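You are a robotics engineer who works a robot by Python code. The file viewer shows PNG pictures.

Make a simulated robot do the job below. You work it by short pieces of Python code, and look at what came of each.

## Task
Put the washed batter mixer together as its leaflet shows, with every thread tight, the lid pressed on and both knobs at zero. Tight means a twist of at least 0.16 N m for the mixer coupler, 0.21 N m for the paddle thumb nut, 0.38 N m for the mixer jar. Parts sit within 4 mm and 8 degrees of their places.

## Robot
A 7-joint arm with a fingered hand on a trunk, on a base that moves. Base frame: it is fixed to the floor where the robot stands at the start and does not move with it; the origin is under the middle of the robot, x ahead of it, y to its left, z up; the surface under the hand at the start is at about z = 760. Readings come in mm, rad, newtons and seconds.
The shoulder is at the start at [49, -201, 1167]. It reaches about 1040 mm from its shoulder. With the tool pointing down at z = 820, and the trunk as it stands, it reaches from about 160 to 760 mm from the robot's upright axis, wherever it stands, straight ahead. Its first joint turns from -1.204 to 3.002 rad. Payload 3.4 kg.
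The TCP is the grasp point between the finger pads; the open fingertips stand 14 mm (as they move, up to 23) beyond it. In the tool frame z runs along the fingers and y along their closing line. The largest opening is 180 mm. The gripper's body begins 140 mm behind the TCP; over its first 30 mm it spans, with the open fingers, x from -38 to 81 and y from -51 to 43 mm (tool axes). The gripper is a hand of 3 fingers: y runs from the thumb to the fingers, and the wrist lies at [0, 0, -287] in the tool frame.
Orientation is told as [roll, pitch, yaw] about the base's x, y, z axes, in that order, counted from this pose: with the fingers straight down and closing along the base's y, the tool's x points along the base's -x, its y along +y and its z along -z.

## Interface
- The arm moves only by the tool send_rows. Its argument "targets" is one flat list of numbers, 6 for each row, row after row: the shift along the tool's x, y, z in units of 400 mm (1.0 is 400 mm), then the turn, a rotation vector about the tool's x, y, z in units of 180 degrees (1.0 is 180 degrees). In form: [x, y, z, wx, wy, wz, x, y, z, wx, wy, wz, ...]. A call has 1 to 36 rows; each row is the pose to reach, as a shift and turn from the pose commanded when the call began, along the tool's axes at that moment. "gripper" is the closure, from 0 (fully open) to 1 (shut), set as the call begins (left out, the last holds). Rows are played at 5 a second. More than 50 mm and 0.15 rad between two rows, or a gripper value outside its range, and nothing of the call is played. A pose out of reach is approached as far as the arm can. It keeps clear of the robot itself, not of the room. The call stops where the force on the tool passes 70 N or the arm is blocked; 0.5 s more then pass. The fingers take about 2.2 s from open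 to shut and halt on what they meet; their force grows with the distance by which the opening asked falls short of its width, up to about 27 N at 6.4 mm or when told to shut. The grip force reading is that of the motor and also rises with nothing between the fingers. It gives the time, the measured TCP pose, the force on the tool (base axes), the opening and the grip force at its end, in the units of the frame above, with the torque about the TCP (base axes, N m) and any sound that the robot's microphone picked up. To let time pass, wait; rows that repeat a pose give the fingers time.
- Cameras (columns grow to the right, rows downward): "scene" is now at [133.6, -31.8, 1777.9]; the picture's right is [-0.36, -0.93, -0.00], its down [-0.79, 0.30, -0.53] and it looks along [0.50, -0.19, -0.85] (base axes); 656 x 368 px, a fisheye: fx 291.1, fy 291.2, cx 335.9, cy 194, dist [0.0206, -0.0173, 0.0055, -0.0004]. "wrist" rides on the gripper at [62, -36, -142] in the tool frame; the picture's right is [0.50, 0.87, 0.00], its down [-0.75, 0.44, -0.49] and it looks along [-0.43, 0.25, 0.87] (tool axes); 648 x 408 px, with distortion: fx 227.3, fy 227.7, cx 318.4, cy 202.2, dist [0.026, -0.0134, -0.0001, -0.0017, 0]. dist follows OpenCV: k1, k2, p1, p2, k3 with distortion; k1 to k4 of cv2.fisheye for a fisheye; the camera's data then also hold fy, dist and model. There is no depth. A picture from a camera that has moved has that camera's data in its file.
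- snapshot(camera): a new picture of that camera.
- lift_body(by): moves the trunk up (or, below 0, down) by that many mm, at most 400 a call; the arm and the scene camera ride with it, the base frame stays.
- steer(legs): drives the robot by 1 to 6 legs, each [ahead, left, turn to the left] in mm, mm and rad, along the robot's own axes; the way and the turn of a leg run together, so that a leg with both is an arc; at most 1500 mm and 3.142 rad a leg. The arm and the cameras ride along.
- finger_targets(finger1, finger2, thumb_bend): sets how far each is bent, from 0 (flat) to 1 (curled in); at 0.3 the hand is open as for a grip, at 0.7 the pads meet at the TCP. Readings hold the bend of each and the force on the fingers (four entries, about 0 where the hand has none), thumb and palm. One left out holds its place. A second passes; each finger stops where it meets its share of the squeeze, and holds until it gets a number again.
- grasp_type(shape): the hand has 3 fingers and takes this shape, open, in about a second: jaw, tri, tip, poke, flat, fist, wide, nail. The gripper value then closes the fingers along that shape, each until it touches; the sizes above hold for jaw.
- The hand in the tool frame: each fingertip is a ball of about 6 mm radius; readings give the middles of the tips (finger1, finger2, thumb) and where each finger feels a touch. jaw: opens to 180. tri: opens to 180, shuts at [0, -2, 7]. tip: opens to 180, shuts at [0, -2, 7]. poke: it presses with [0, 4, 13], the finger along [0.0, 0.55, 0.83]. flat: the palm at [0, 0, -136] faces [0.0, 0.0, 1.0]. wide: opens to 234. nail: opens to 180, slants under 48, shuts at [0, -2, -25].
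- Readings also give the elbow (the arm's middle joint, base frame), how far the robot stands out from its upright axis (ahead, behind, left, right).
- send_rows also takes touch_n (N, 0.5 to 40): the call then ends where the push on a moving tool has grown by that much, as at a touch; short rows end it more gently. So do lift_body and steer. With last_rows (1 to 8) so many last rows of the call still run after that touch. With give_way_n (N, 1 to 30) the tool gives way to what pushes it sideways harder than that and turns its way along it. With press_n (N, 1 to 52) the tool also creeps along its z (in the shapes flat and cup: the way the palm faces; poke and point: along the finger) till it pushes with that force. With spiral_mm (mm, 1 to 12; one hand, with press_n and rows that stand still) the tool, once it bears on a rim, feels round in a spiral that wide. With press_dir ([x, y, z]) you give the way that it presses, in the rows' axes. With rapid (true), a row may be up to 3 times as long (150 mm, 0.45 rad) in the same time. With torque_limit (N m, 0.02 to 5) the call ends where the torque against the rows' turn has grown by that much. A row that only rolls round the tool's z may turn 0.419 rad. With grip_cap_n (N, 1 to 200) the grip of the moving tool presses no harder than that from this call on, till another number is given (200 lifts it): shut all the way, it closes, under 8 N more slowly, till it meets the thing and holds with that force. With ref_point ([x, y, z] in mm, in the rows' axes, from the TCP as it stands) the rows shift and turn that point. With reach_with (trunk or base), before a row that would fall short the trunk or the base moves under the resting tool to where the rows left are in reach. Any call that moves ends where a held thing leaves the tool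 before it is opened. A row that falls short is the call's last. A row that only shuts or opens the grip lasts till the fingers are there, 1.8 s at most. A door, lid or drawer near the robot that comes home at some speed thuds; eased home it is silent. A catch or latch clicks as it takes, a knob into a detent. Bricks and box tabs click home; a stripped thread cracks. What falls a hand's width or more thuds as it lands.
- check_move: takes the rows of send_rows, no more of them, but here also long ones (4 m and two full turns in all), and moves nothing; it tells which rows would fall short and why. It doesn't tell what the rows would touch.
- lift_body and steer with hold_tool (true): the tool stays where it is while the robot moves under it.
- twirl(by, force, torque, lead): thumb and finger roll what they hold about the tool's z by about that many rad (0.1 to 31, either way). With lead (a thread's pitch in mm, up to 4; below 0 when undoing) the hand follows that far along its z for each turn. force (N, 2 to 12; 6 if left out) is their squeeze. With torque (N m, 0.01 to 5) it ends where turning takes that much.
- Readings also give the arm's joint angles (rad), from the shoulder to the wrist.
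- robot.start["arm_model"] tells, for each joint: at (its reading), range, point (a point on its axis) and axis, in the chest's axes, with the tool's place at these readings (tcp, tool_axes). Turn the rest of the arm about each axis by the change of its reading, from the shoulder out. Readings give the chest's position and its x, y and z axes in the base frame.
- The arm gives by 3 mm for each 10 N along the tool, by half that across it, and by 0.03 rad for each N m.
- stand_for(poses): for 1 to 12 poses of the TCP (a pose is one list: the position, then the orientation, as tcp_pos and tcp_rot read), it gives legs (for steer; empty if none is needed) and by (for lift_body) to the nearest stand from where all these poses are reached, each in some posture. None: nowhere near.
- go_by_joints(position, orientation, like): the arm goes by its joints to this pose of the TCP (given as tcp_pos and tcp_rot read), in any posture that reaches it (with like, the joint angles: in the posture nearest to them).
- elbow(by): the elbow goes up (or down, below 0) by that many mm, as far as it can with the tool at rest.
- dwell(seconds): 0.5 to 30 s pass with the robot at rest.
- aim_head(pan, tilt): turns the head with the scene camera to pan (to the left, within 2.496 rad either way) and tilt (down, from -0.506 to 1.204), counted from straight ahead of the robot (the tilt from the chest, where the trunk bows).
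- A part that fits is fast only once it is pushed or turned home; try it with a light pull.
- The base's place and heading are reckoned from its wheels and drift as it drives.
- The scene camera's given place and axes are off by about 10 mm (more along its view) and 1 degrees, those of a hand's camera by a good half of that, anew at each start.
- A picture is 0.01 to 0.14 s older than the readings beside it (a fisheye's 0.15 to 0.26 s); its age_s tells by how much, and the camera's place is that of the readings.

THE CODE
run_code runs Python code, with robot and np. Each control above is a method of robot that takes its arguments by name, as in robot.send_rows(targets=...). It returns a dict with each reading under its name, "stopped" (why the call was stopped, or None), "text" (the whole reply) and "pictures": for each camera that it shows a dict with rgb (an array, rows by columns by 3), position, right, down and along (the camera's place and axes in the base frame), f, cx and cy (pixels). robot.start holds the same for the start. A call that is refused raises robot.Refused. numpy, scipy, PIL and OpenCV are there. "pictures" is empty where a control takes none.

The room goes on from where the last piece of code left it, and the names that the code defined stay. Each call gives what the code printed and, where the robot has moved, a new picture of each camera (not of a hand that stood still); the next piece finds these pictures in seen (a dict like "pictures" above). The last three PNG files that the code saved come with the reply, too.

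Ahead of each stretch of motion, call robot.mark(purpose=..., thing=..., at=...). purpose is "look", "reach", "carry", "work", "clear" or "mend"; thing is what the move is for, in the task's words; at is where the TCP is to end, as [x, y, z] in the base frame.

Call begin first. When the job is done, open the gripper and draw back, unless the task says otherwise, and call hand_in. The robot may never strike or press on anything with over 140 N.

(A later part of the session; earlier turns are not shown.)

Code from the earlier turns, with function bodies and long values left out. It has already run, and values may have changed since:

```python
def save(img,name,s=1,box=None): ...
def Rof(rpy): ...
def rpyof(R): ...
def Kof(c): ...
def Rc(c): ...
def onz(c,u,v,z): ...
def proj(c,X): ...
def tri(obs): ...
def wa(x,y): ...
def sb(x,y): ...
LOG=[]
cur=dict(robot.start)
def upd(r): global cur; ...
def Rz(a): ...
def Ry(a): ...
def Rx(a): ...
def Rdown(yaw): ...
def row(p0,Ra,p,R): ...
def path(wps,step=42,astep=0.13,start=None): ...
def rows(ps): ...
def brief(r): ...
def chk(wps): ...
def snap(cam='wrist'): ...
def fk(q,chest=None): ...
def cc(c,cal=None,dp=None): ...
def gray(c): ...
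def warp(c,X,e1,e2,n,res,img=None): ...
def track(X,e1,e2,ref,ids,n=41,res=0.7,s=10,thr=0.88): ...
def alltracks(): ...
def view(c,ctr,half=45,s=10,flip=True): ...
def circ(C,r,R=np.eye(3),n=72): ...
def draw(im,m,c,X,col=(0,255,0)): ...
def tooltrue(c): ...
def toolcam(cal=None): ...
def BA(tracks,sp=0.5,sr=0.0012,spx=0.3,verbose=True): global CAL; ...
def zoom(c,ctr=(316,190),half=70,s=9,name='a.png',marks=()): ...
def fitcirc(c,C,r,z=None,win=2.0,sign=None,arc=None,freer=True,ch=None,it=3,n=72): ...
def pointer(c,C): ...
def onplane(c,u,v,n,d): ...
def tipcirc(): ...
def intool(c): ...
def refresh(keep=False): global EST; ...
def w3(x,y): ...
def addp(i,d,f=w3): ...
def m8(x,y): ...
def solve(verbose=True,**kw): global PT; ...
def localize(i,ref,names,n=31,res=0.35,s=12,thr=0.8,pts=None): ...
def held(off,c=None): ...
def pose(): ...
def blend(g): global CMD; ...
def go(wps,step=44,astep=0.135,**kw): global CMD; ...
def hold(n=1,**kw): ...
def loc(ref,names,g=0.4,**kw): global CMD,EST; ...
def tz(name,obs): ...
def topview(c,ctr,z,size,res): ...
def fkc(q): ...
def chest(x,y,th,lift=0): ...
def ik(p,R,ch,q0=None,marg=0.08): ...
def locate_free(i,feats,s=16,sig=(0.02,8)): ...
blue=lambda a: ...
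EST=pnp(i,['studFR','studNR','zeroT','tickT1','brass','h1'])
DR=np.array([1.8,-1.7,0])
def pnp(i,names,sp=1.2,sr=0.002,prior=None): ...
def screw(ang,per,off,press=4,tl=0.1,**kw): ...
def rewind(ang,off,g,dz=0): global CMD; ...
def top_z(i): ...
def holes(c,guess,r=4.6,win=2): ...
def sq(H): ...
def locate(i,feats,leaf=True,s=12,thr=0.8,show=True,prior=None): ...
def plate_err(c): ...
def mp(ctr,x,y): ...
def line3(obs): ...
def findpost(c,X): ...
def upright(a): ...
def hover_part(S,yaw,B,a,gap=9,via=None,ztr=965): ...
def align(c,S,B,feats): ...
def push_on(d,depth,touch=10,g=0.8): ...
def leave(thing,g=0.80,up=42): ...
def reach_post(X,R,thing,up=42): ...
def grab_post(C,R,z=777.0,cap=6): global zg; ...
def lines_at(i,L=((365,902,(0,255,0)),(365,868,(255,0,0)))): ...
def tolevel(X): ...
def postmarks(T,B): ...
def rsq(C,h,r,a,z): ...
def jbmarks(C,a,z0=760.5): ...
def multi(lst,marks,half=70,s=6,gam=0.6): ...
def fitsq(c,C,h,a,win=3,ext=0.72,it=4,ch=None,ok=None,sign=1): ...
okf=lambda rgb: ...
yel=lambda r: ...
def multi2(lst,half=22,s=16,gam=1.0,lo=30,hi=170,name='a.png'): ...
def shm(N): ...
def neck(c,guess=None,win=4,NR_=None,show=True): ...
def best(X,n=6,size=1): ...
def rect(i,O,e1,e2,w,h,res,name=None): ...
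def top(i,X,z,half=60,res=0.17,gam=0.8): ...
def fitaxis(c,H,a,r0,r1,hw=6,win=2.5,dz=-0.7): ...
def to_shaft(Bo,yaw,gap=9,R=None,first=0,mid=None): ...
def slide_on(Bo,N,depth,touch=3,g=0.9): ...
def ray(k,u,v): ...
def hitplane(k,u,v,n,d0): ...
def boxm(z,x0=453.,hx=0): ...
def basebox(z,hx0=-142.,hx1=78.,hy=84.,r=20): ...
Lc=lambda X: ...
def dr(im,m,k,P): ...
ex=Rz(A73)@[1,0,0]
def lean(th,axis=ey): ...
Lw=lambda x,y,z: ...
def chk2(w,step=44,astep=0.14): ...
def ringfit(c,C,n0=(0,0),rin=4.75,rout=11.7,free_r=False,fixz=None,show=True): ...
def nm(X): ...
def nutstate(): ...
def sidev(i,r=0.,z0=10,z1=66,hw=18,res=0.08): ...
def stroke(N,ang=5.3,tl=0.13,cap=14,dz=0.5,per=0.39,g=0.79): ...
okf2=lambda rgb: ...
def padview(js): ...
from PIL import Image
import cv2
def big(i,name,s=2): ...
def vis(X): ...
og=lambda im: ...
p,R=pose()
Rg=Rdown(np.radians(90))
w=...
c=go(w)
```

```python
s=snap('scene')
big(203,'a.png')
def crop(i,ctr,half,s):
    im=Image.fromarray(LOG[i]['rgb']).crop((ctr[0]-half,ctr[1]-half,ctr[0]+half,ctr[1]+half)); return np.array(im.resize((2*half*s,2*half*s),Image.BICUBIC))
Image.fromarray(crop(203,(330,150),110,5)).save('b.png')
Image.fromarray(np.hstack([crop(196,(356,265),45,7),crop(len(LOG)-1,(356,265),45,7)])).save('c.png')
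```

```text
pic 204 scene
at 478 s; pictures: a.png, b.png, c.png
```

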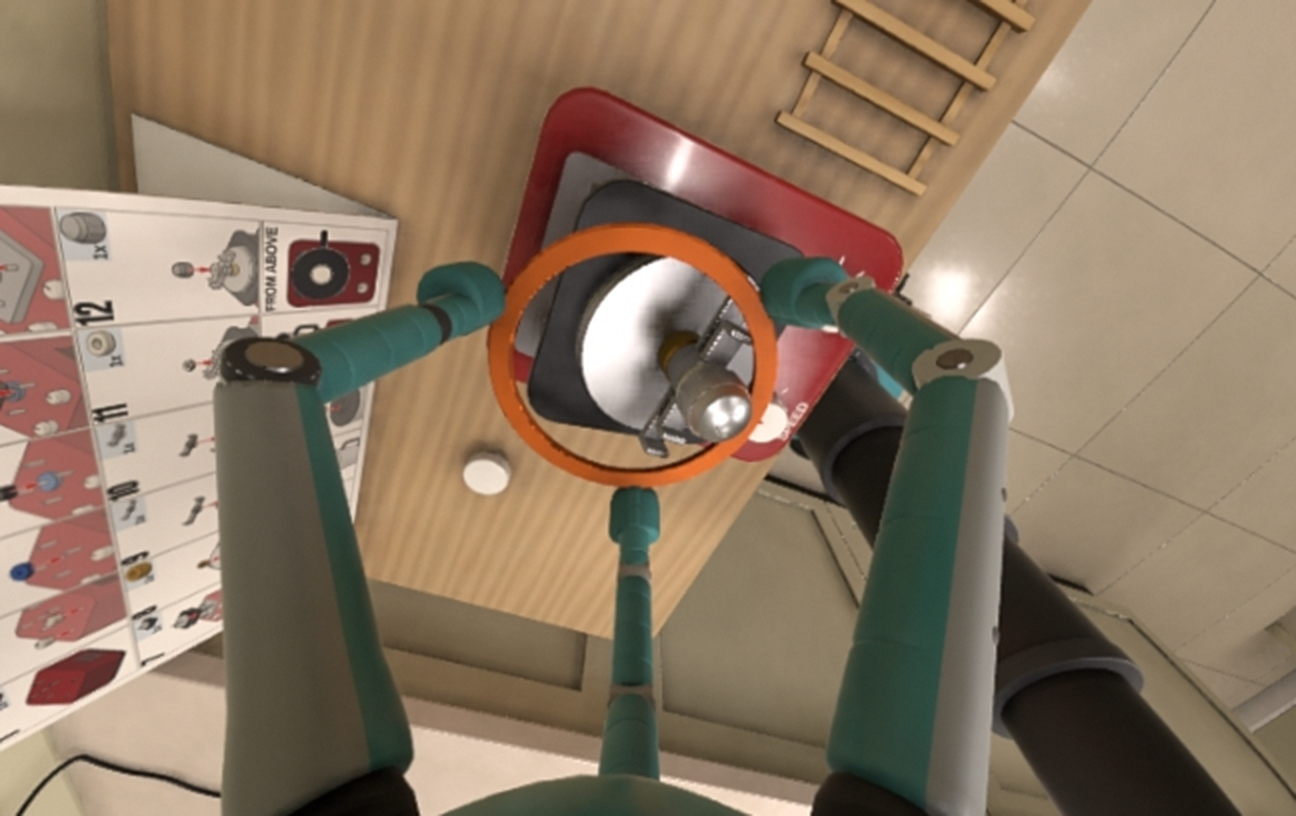

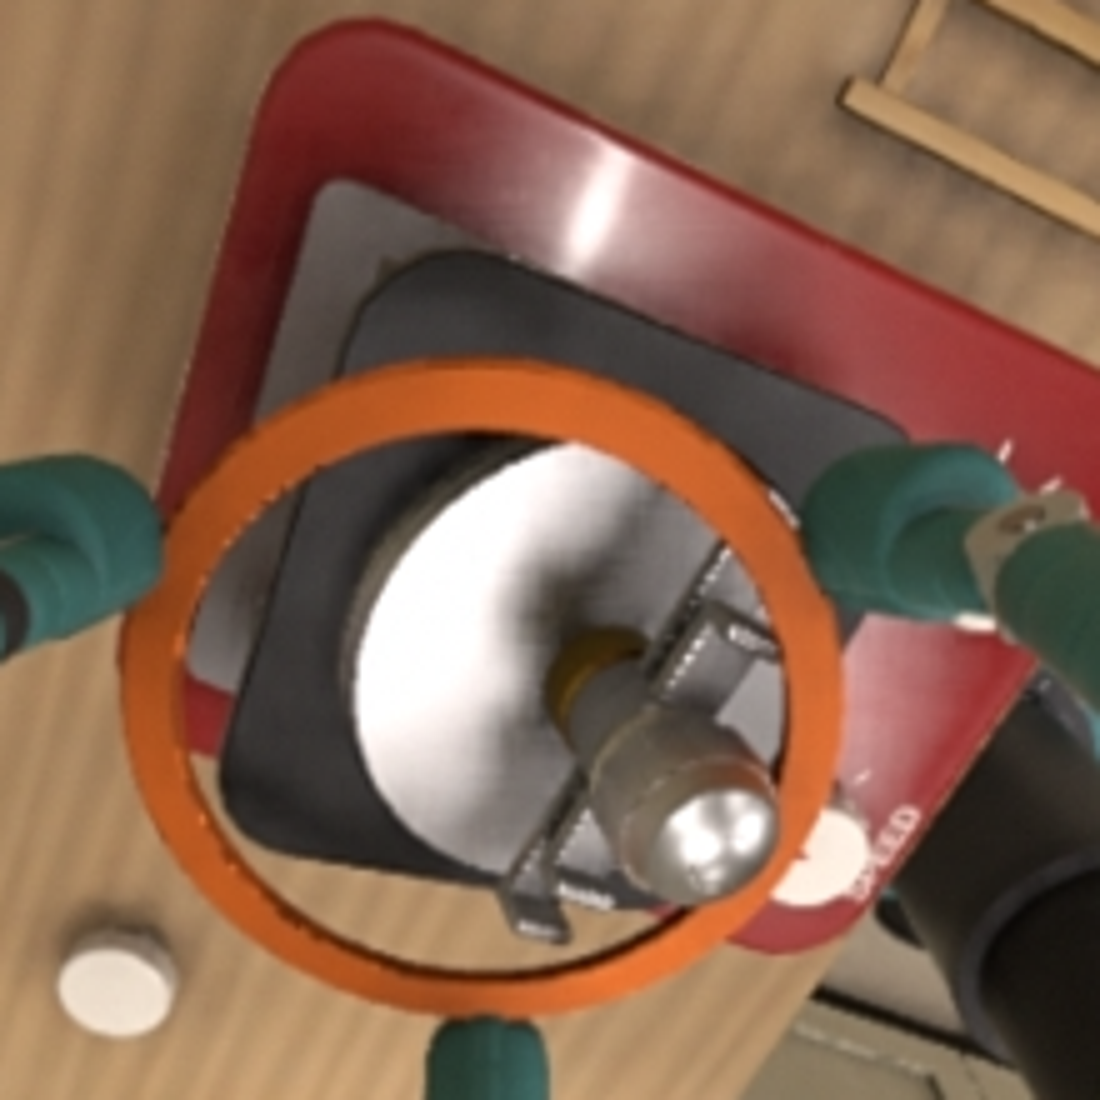

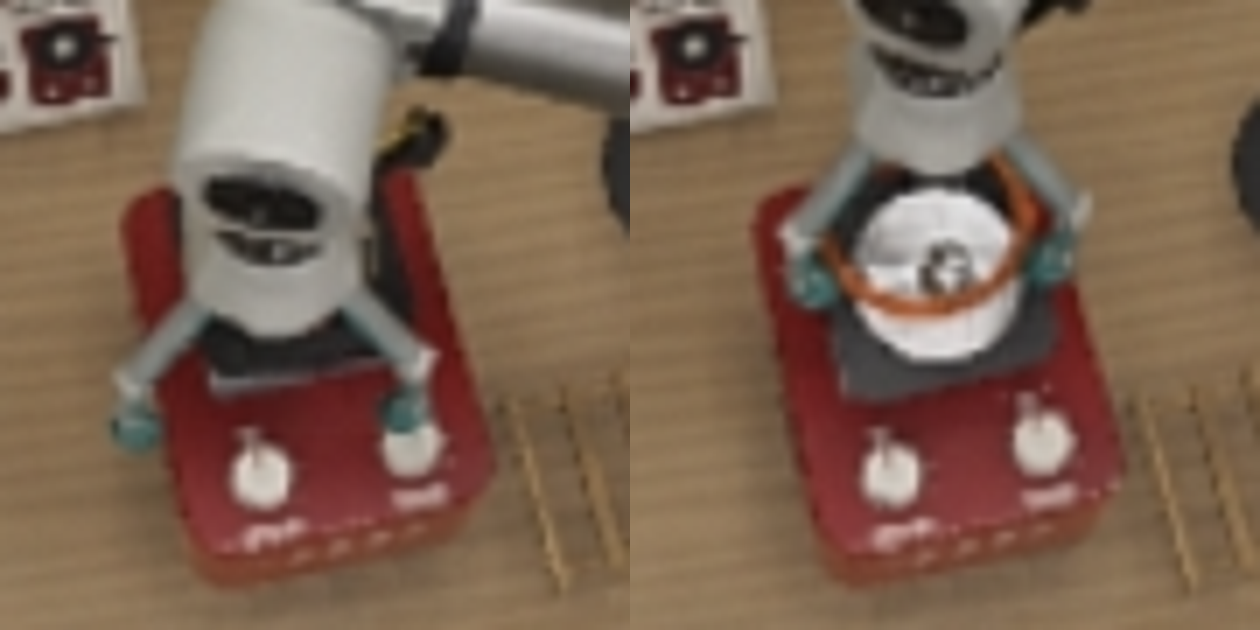

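```python
ims=[]
for i in range(60,140):
    c=LOG[i]
    im=cv2.resize(c['rgb'],(162,102)).copy()
    cv2.putText(im,str(i),(2,14),cv2.FONT_HERSHEY_SIMPLEX,0.5,(255,255,0),1)
    ims.append(im)
Image.fromarray(np.vstack([np.hstack(ims[k*8:(k+1)*8]) for k in range(10)])).save('a.png')
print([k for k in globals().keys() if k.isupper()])
```

```text
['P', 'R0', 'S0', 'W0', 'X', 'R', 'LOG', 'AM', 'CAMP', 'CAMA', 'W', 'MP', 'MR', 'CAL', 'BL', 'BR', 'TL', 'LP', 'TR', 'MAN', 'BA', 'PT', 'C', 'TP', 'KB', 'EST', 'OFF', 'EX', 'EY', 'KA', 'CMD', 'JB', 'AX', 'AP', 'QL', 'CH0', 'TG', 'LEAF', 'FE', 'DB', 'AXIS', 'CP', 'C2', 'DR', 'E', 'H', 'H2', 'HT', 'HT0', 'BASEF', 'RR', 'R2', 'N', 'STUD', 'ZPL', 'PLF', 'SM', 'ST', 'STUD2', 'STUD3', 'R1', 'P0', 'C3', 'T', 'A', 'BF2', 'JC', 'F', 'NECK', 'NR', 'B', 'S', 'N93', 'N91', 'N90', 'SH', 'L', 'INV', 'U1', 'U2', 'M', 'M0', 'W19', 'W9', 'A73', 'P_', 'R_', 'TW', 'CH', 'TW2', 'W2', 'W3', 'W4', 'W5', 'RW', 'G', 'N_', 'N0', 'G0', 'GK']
at 478 s; pictures: a.png
```

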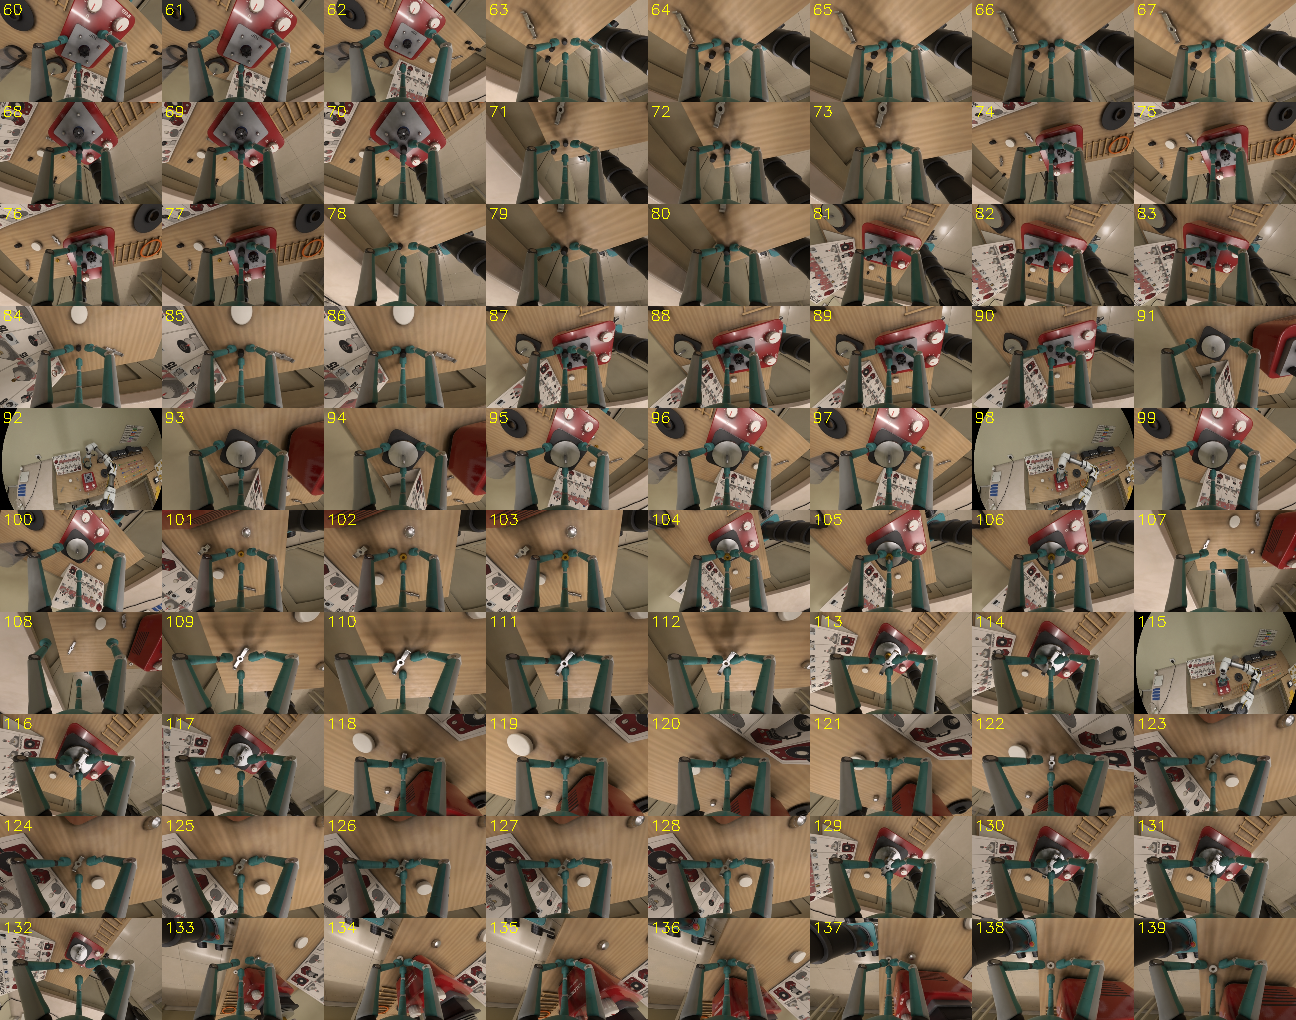

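```python
big(90,'a.png'); big(91,'b.png'); big(100,'c.png')
for k in ['STUD','STUD2','STUD3','ZPL','PLF','JB','JC','NECK','AXIS','SH']: print(k,np.round(globals()[k],1) if not isinstance(globals()[k],(dict,list,tuple)) else globals()[k])
for i in range(87,101): print(i,LOG[i]['cam'],np.round(LOG[i]['tcp'][0],1),np.round(rpyof(LOG[i]['tcp'][1]),3))
```

```text
STUD [(array([629.86, -95.19, 910.47]), array([1., 0., 0.]), array([0., 1., 0.]), 5, 0.35), (array([ 637.41, -161.59,  912.67]), array([1., 0., 0.]), array([0., 1., 0.]), 5, 0.35), (array([ 563.96, -103.88,  910.77]), array([1., 0., 0.]), array([0., 1., 0.]), 5, 0.35), (array([ 572.18, -169.79,  911.81]), array([1., 0., 0.]), array([0., 1., 0.]), 5, 0.35)]
STUD2 [(array([629.86, -95.19, 910.47]), array([1., 0., 0.]), array([0., 1., 0.]), 11, 0.35), (array([ 637.41, -161.59,  912.67]), array([1., 0., 0.]), array([0., 1., 0.]), 11, 0.35), (array([ 563.96, -103.88,  910.77]), array([1., 0., 0.]), array([0., 1., 0.]), 11, 0.35), (array([ 572.18, -169.79,  911.81]), array([1., 0., 0.]), array([0., 1., 0.]), 11, 0.35)]
STUD3 [(array([629.86, -95.19, 910.47]), array([1., 0., 0.]), array([0., 1., 0.]), 68, 0.35), (array([ 637.41, -161.59,  912.67]), array([1., 0., 0.]), array([0., 1., 0.]), 68, 0.35), (array([ 572.18, -169.79,  911.81]), array([1., 0., 0.]), array([0., 1., 0.]), 68, 0.35), (array([ 600.76, -132.95,  906.82]), array([1., 0., 0.]), array([0., 1., 0.]), 68, 0.35), (array([ 523.95, -184.68,  886.74]), array([1., 0., 0.]), array([0., 1., 0.]), 68, 0.35), (array([ 513.07, -101.59,  886.78]), array([1., 0., 0.]), array([0., 1., 0.]), 68, 0.35), (array([ 515.31, -200.02,  886.6 ]), array([1., 0., 0.]), array([0., 1., 0.]), 68, 0.35), (array([ 504.83, -116.54,  886.6 ]), array([1., 0., 0.]), array([0., 1., 0.]), 68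, 0.35), (array([ 492.87, -125.5 ,  886.6 ]), array([1., 0., 0.]), array([0., 1., 0.]), 68, 0.35)]
ZPL 898.6
PLF [(array([ 552.89, -146.74,  898.6 ]), array([1., 0., 0.]), array([0., 1., 0.]), 62, 0.4), (array([ 551.6 , -139.04,  898.6 ]), array([1., 0., 0.]), array([0., 1., 0.]), 62, 0.4), (array([ 550.28, -131.2 ,  898.6 ]), array([1., 0., 0.]), array([0., 1., 0.]), 62, 0.4), (array([ 551.63, -193.52,  898.6 ]), array([1., 0., 0.]), array([0., 1., 0.]), 62, 0.4), (array([538.62, -83.72, 898.6 ]), array([1., 0., 0.]), array([0., 1., 0.]), 62, 0.4), (array([645.23, -64.79, 898.6 ]), array([1., 0., 0.]), array([0., 1., 0.]), 62, 0.4), (array([ 664.03, -181.57,  898.6 ]), array([1., 0., 0.]), array([0., 1., 0.]), 62, 0.4)]
JB [  0.7   1.2 -51.5]
JC [ 845.8 -156.5  814.2]
NECK [ 602.6 -132.8  951.2]
AXIS [ 600.8 -132.8  907. ]
SH 44.5
87 wrist [ 639.4 -167.5  936.9] [0.01 0.   0.92]
88 wrist [ 639.3 -163.3  915.1] [0.01 0.   0.92]
89 wrist [ 638.5 -163.1  914.3] [0.01 0.   0.92]
90 wrist [ 637.  -164.4  956. ] [ 0.01 -0.    0.92]
91 wrist [ 848.9 -158.3  864.3] [0.01 0.   0.92]
92 scene [ 846.7 -156.3  865.1] [ 0.   -0.    0.92]
93 wrist [ 845.8 -159.3  811.5] [ 0.01 -0.01  0.92]
94 wrist [ 846.  -159.3  811.3] [ 0.01 -0.    0.92]
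95 wrist [ 600.5 -136.3  986.3] [0.   0.   0.07]
96 wrist [ 603.2 -135.8  950. ] [0.   0.   0.08]
97 wrist [ 603.3 -135.8  949.8] [0.01 0.   0.07]
98 scene [ 603.8 -135.2  951.7] [ 0.01 -0.    0.07]
99 wrist [ 602.8 -135.3  949.5] [0.   0.   0.07]
100 wrist [ 598.6 -128.  1023.5] [-0.    0.    0.25]
at 478 s; pictures: a.png, b.png, c.png
```

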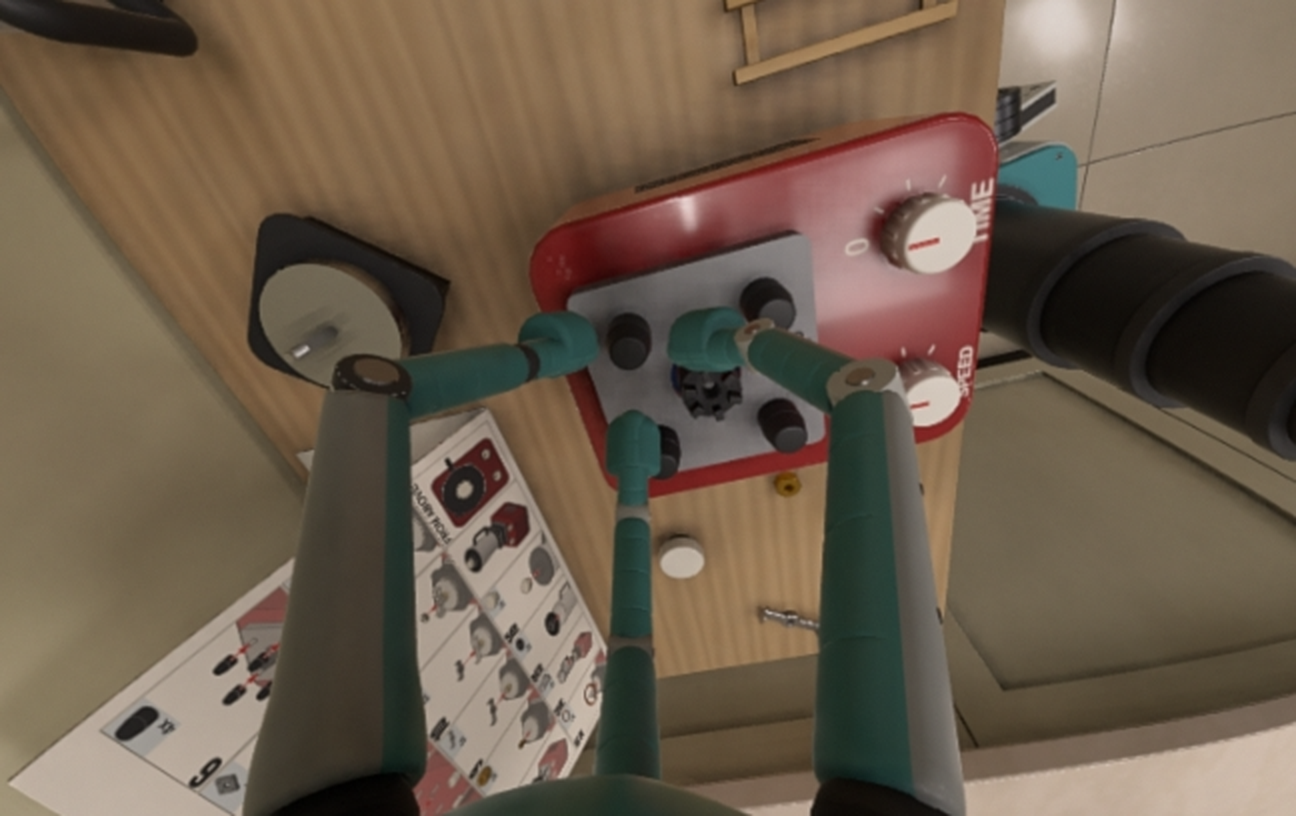

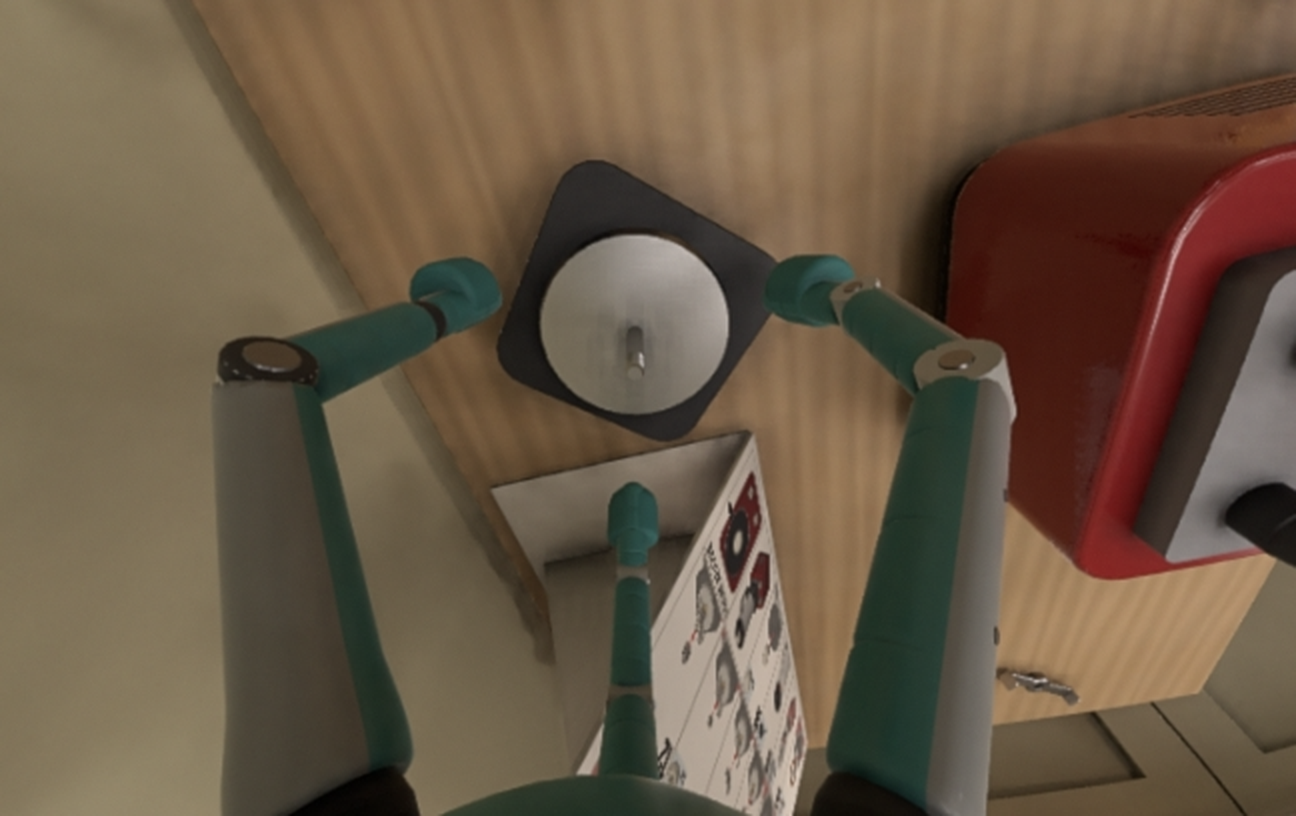

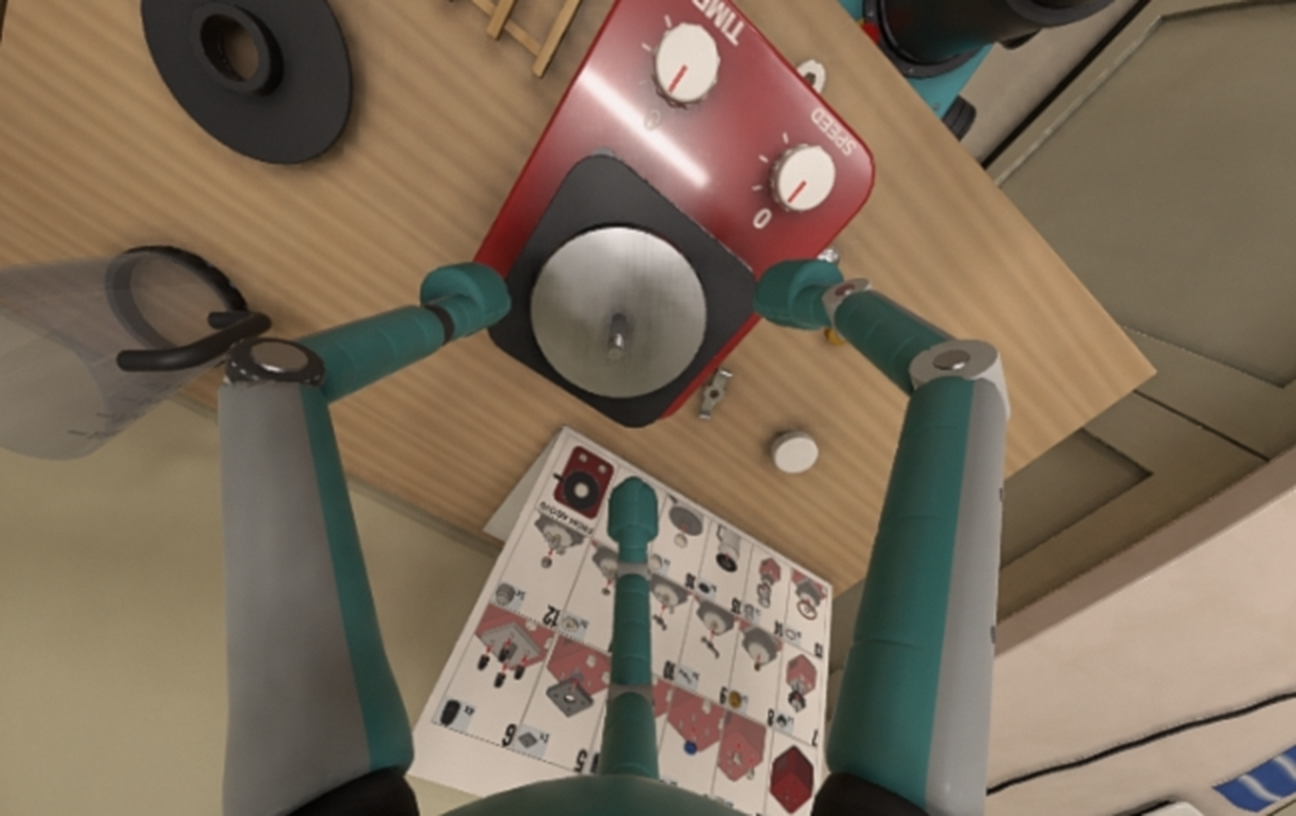

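```python
from scipy.optimize import least_squares
from scipy.spatial.transform import Rotation as Rot
c=LOG[203];k=cc(c)
# picked on the 5x crop (origin 220,40)
def px(u,v): return np.array([220+(u+0.5)/5-0.5,40+(v+0.5)/5-0.5])
rim=[px(*q) for q in [(560,444),(500,468),(450,503),(400,556),(372,610),(357,670),(357,720),(372,770),(405,822),(450,857)]]
e_far=[px(*q) for q in [(345,345),(300,500),(262,625),(238,705),(225,750)]]
e_left=[px(*q) for q in [(300,855),(400,872),(490,887),(630,908)]]
e_right=[px(*q) for q in [(540,266),(650,313),(760,362),(860,408)]]
nut=px(708,830)
def model(x):
    R=Rot.from_rotvec(x[3:6]).as_matrix()@Rz(np.radians(7.3)); return x[:3],R
def hit(uv,p,n):
    d=ray(k,*uv); return k['position']+d*((p-k['position'])@n)/(d@n)
def resid(x):
    N,R=model(x);n=R[:,2];r=[]
    for q in rim: r.append(np.linalg.norm(hit(q,N,n)-N)-45.8)
    F=N-15.6*n
    for q in e_far: r.append((hit(q,F-2*n,n)-F)@R[:,0]-60)
    for q in e_left: r.append((hit(q,F,n)-F)@R[:,1]-60)
    for q in e_right: r.append((hit(q,F,n)-F)@R[:,1]+60)
    r+=list((np.ravel(proj(k,N+48*n))-nut)*0.3)
    return np.array(r)
s=least_squares(resid,[580,-135,965,0,-0.35,0]);print(s.x,np.round(s.fun,1))
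N_,RJ=model(s.x);print('axis',RJ[:,2],np.degrees(np.arccos(RJ[2,2])),'xaxis',RJ[:,0])
print('neck local',Lc(N_-DR))
def jb(x,y,z): return N_+RJ@np.array([x,y,z])
for nm,q in [('near skirt bottom',(-48,0,-52.6)),('far skirt bottom',(48,0,-52.6)),('far flange',(60,0,-15.6)),('near flange',(-60,0,-15.6)),('nut top',(0,0,55))]:
    for y in (-45,45): print(nm,y,np.round(Lc(jb(q[0],y,q[2])-DR),1))
marks=[circ(N_,45.8,RJ),(rsq([0,0],60,18,0,-15.6)@RJ.T+N_),(rsq([0,0],48,5,0,-52.6)@RJ.T+N_),np.array([N_,jb(0,0,55)])]
zoom(c,(330,150),110,5,marks=marks)
```

```text
[ 579.14 -138.46  962.35    0.04   -0.26    0.02] [ 0.   0.2  0.2  0.5  0.3  0.2  0.3  0.   0.3  0.6 -0.3 -0.4 -0.3 -0.3 -0.5  0.1  0.1  0.1 -0.7 -0.5 -0.4  0.1  0.8 -0.6 -0.3]
axis [-0.26 -0.04  0.97] 15.161249433910879 xaxis [0.95 0.15 0.26]
neck local [-23.77  -0.94 962.35]
near skirt bottom -45 [-55.2 -46.7 899. ]
near skirt bottom 45 [-57.4  43.3 899. ]
far skirt bottom -45 [ 37.4 -44.5 924.1]
far skirt bottom 45 [ 35.2  45.5 924.1]
far flange -45 [ 39.3 -44.4 963. ]
far flange 45 [ 37.1  45.5 963. ]
near flange -45 [-76.5 -47.2 931.6]
near flange 45 [-78.7  42.7 931.6]
nut top -45 [ -37.1  -46.3 1015.4]
nut top 45 [ -39.2   43.7 1015.4]
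at 478 s; pictures: a.png
```

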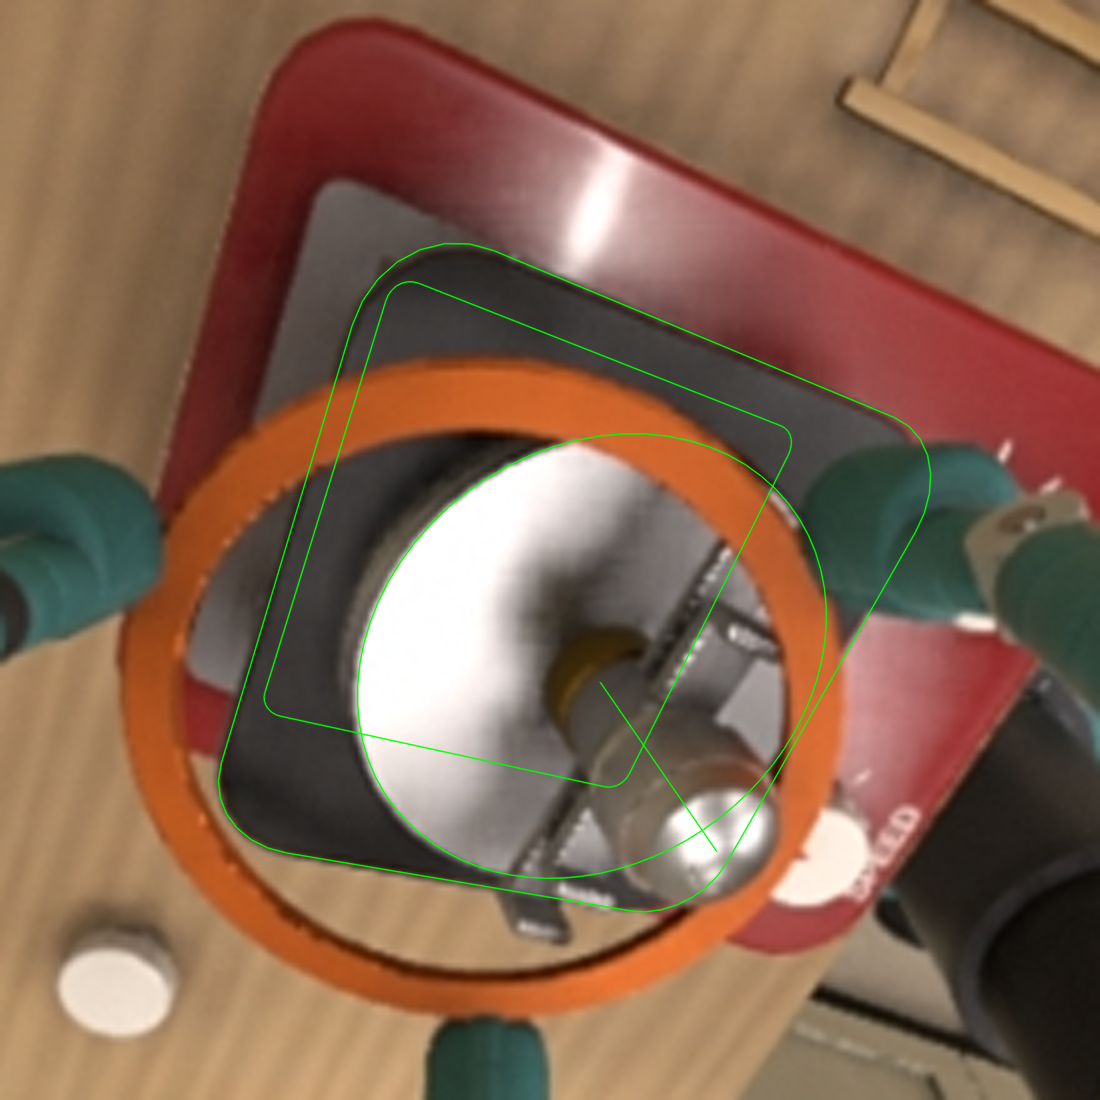

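```python
robot.mark(purpose='mend',thing='jar base',at=list(np.round(Lw(-131,-1,933))))
p,R=pose()
Rg=Rdown(np.radians(97.3))
w=[(p+[-3,0,8],R,8),(p+[-14,-2,42],R,20),(Lw(-60,-1,1050),Rg),(Lw(-125,-1,1040),Rg),(Lw(-155,-1,1005),Rg),(Lw(-157,-1,960),Rg),(Lw(-156,-1,935),Rg,15)]
print(chk2(w)['text'][:200])
c=go(w)
print(cur['touch'])
```

```text
every row is in reach
every row is in reach
fingertips at the last pose, as now bent (base frame): [[425.0, -211.0, 927.0], [411.0, -108.0, 928.0], [508.0, -148.0, 928.0]]
stopped: None | t=481.7 tcp_pos=[447.1, -156.8, 936.0] tcp_rot=[0.002, -0.003, 1.701] force=[-0.6, 0.4, 0.4] wrist_torque=[0.03, -0.02, 0.04] finger_gap=106.3 finger_force=8.8 finger forces=[8.7, 8.6, 0.0, 0.0, 10.3, 0.0] joint angles=[0.524, 1.124, -0.995, 2.323, -2.135, 1.546, 1.225]
   > touch: [[48.5, 28.1, 7.0], [-49.1, 27.5, 7.5], [0.3, -56.9, 7.6]]
   > joints allow a turn about the tool's z of: [2.269, -4.363]
pic 205 tool [ 447.49 -155.66  935.4 ] [0.002, -0.0052, 1.7007]
   err [-0.5  -0.35  0.4 ]
[[48.5, 28.1, 7.0], [-49.1, 27.5, 7.5], [0.3, -56.9, 7.6]]
at 482 s; pictures: scene, wrist
```

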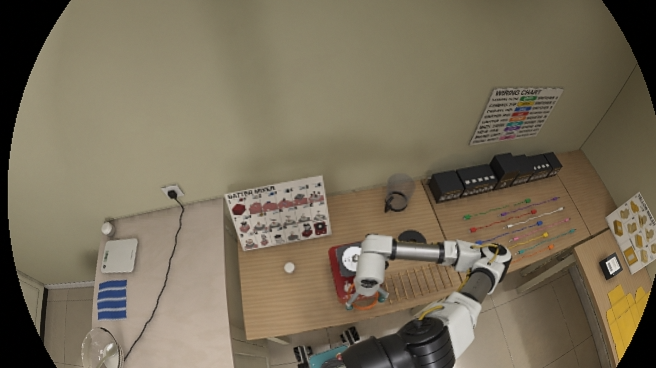

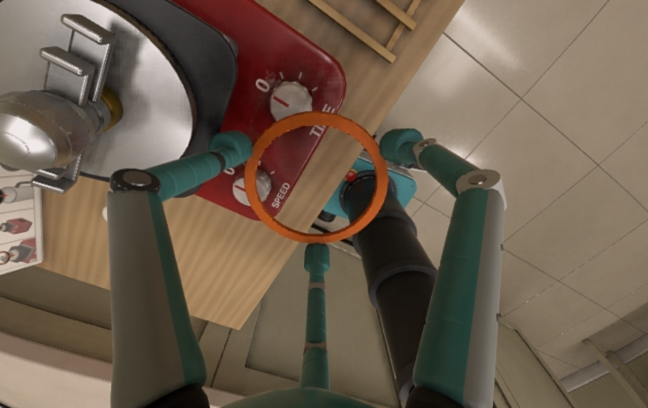

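```python
c=LOG[205]
marks=[circ(N_,45.8,RJ),(rsq([0,0],60,18,0,-15.6)@RJ.T+N_),np.array([N_,jb(0,0,55)])]
th=EST[0]+EST[1]@np.array(cur['fingertips'][2]);print('thumb local',Lc(th-DR))
marks.append(circ(th,7))
zoom(c,(140,120),130,4,marks=marks)
big(205,'b.png')
```

```text
thumb local [-96.46  -1.   928.48]
at 482 s; pictures: a.png, b.png
```

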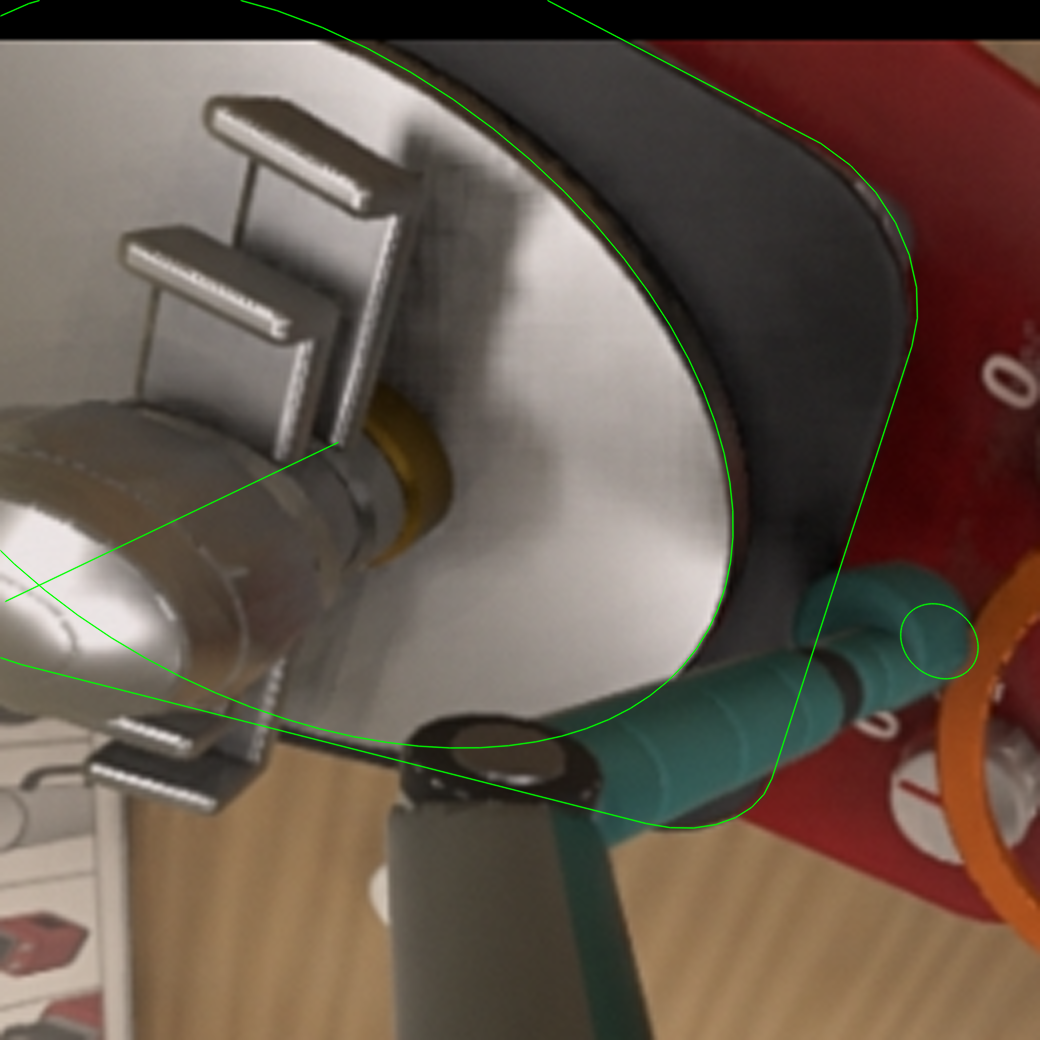

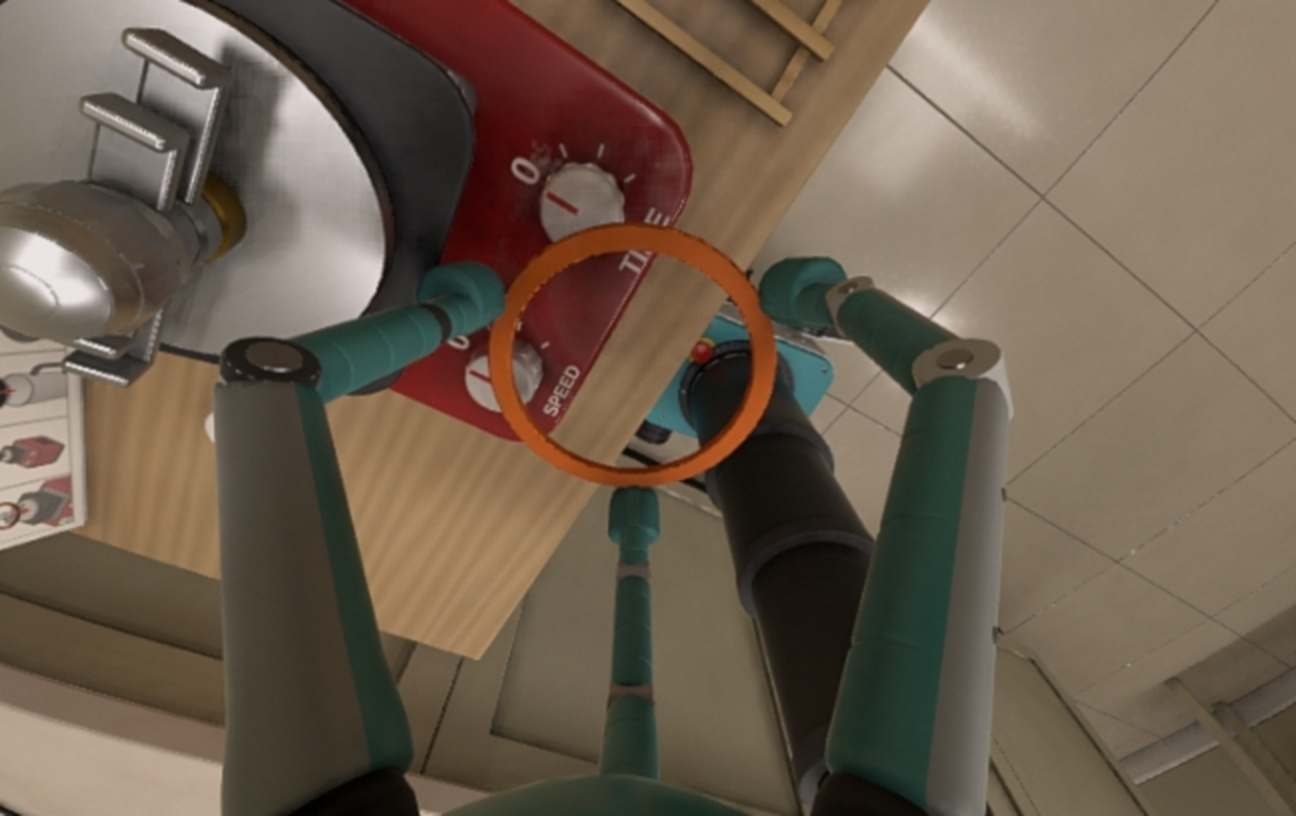

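```python
p,R=pose()
c=go([(p+ex*5+[0,0,-1.5],R,5),(p+ex*24+[0,0,-1.5],R,2)],touch_n=5)
print(cur['touch'],cur['text'][-300:])
```

```text
stopped: None | t=484.6 tcp_pos=[473.0, -151.5, 933.5] tcp_rot=[0.002, -0.005, 1.701] force=[-0.1, -0.4, 0.9] wrist_torque=[0.0, 0.0, -0.03] finger_gap=106.2 finger_force=8.8 finger forces=[8.3, 8.6, 0.1, 0.1, 10.3, 0.0] joint angles=[0.55, 1.103, -0.981, 2.257, -2.112, 1.548, 1.176]
   > touch: [[48.8, 27.7, 7.5], [-49.4, 28.7, 7.2], [0.7, -56.7, 6.6]]
   > joints allow a turn about the tool's z of: [1.92, -4.189]
pic 206 tool [ 472.79 -151.59  934.87] [0.0015, -0.0036, 1.7008]
   err [1.17 0.8  1.23]
[[48.8, 27.7, 7.5], [-49.4, 28.7, 7.2], [0.7, -56.7, 6.6]] 2, -4.189]
trunk travel left (down, up): [-513.0, 30.0]
robot x, y, heading: [134.4, -27.9, 0.279]
stands out: [396.0, 279.0, 258.0, 618.0]
chest position: [139.5, -32.3, 1406.8]
chest axes: [[0.9617, 0.2743, -0.0024], [-0.2742, 0.9616, 0.0049], [0.0036, -0.004, 1.0]]
head pan, tilt: [-0.365, 1.005]
at 485 s; pictures: scene, wrist
```

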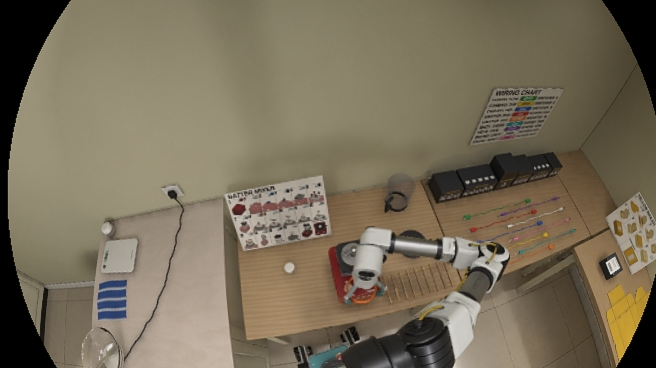

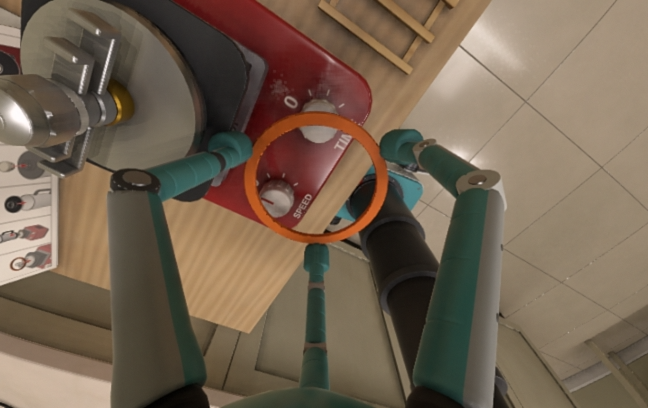

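```python
c=LOG[206]
Cn=neck(c,guess=[602.6,-132.8,951])
RJ0=Rz(np.radians(7.3))
marks=[circ(Cn,45.8),rsq(Cn,60,18,np.radians(7.3),Cn[2]-15.6),rsq(Cn,48,3,np.radians(7.3),Cn[2]-52.6),np.array([Cn,Cn+[0,0,55]])]
zoom(c,(140,110),140,4,marks=marks)
zoom(c,(140,110),140,4,name='b.png')
```

```text
neck [ 604.16 -133.68  950.92] n 98 res 0.07167665080558133
at 485 s; pictures: a.png, b.png
```

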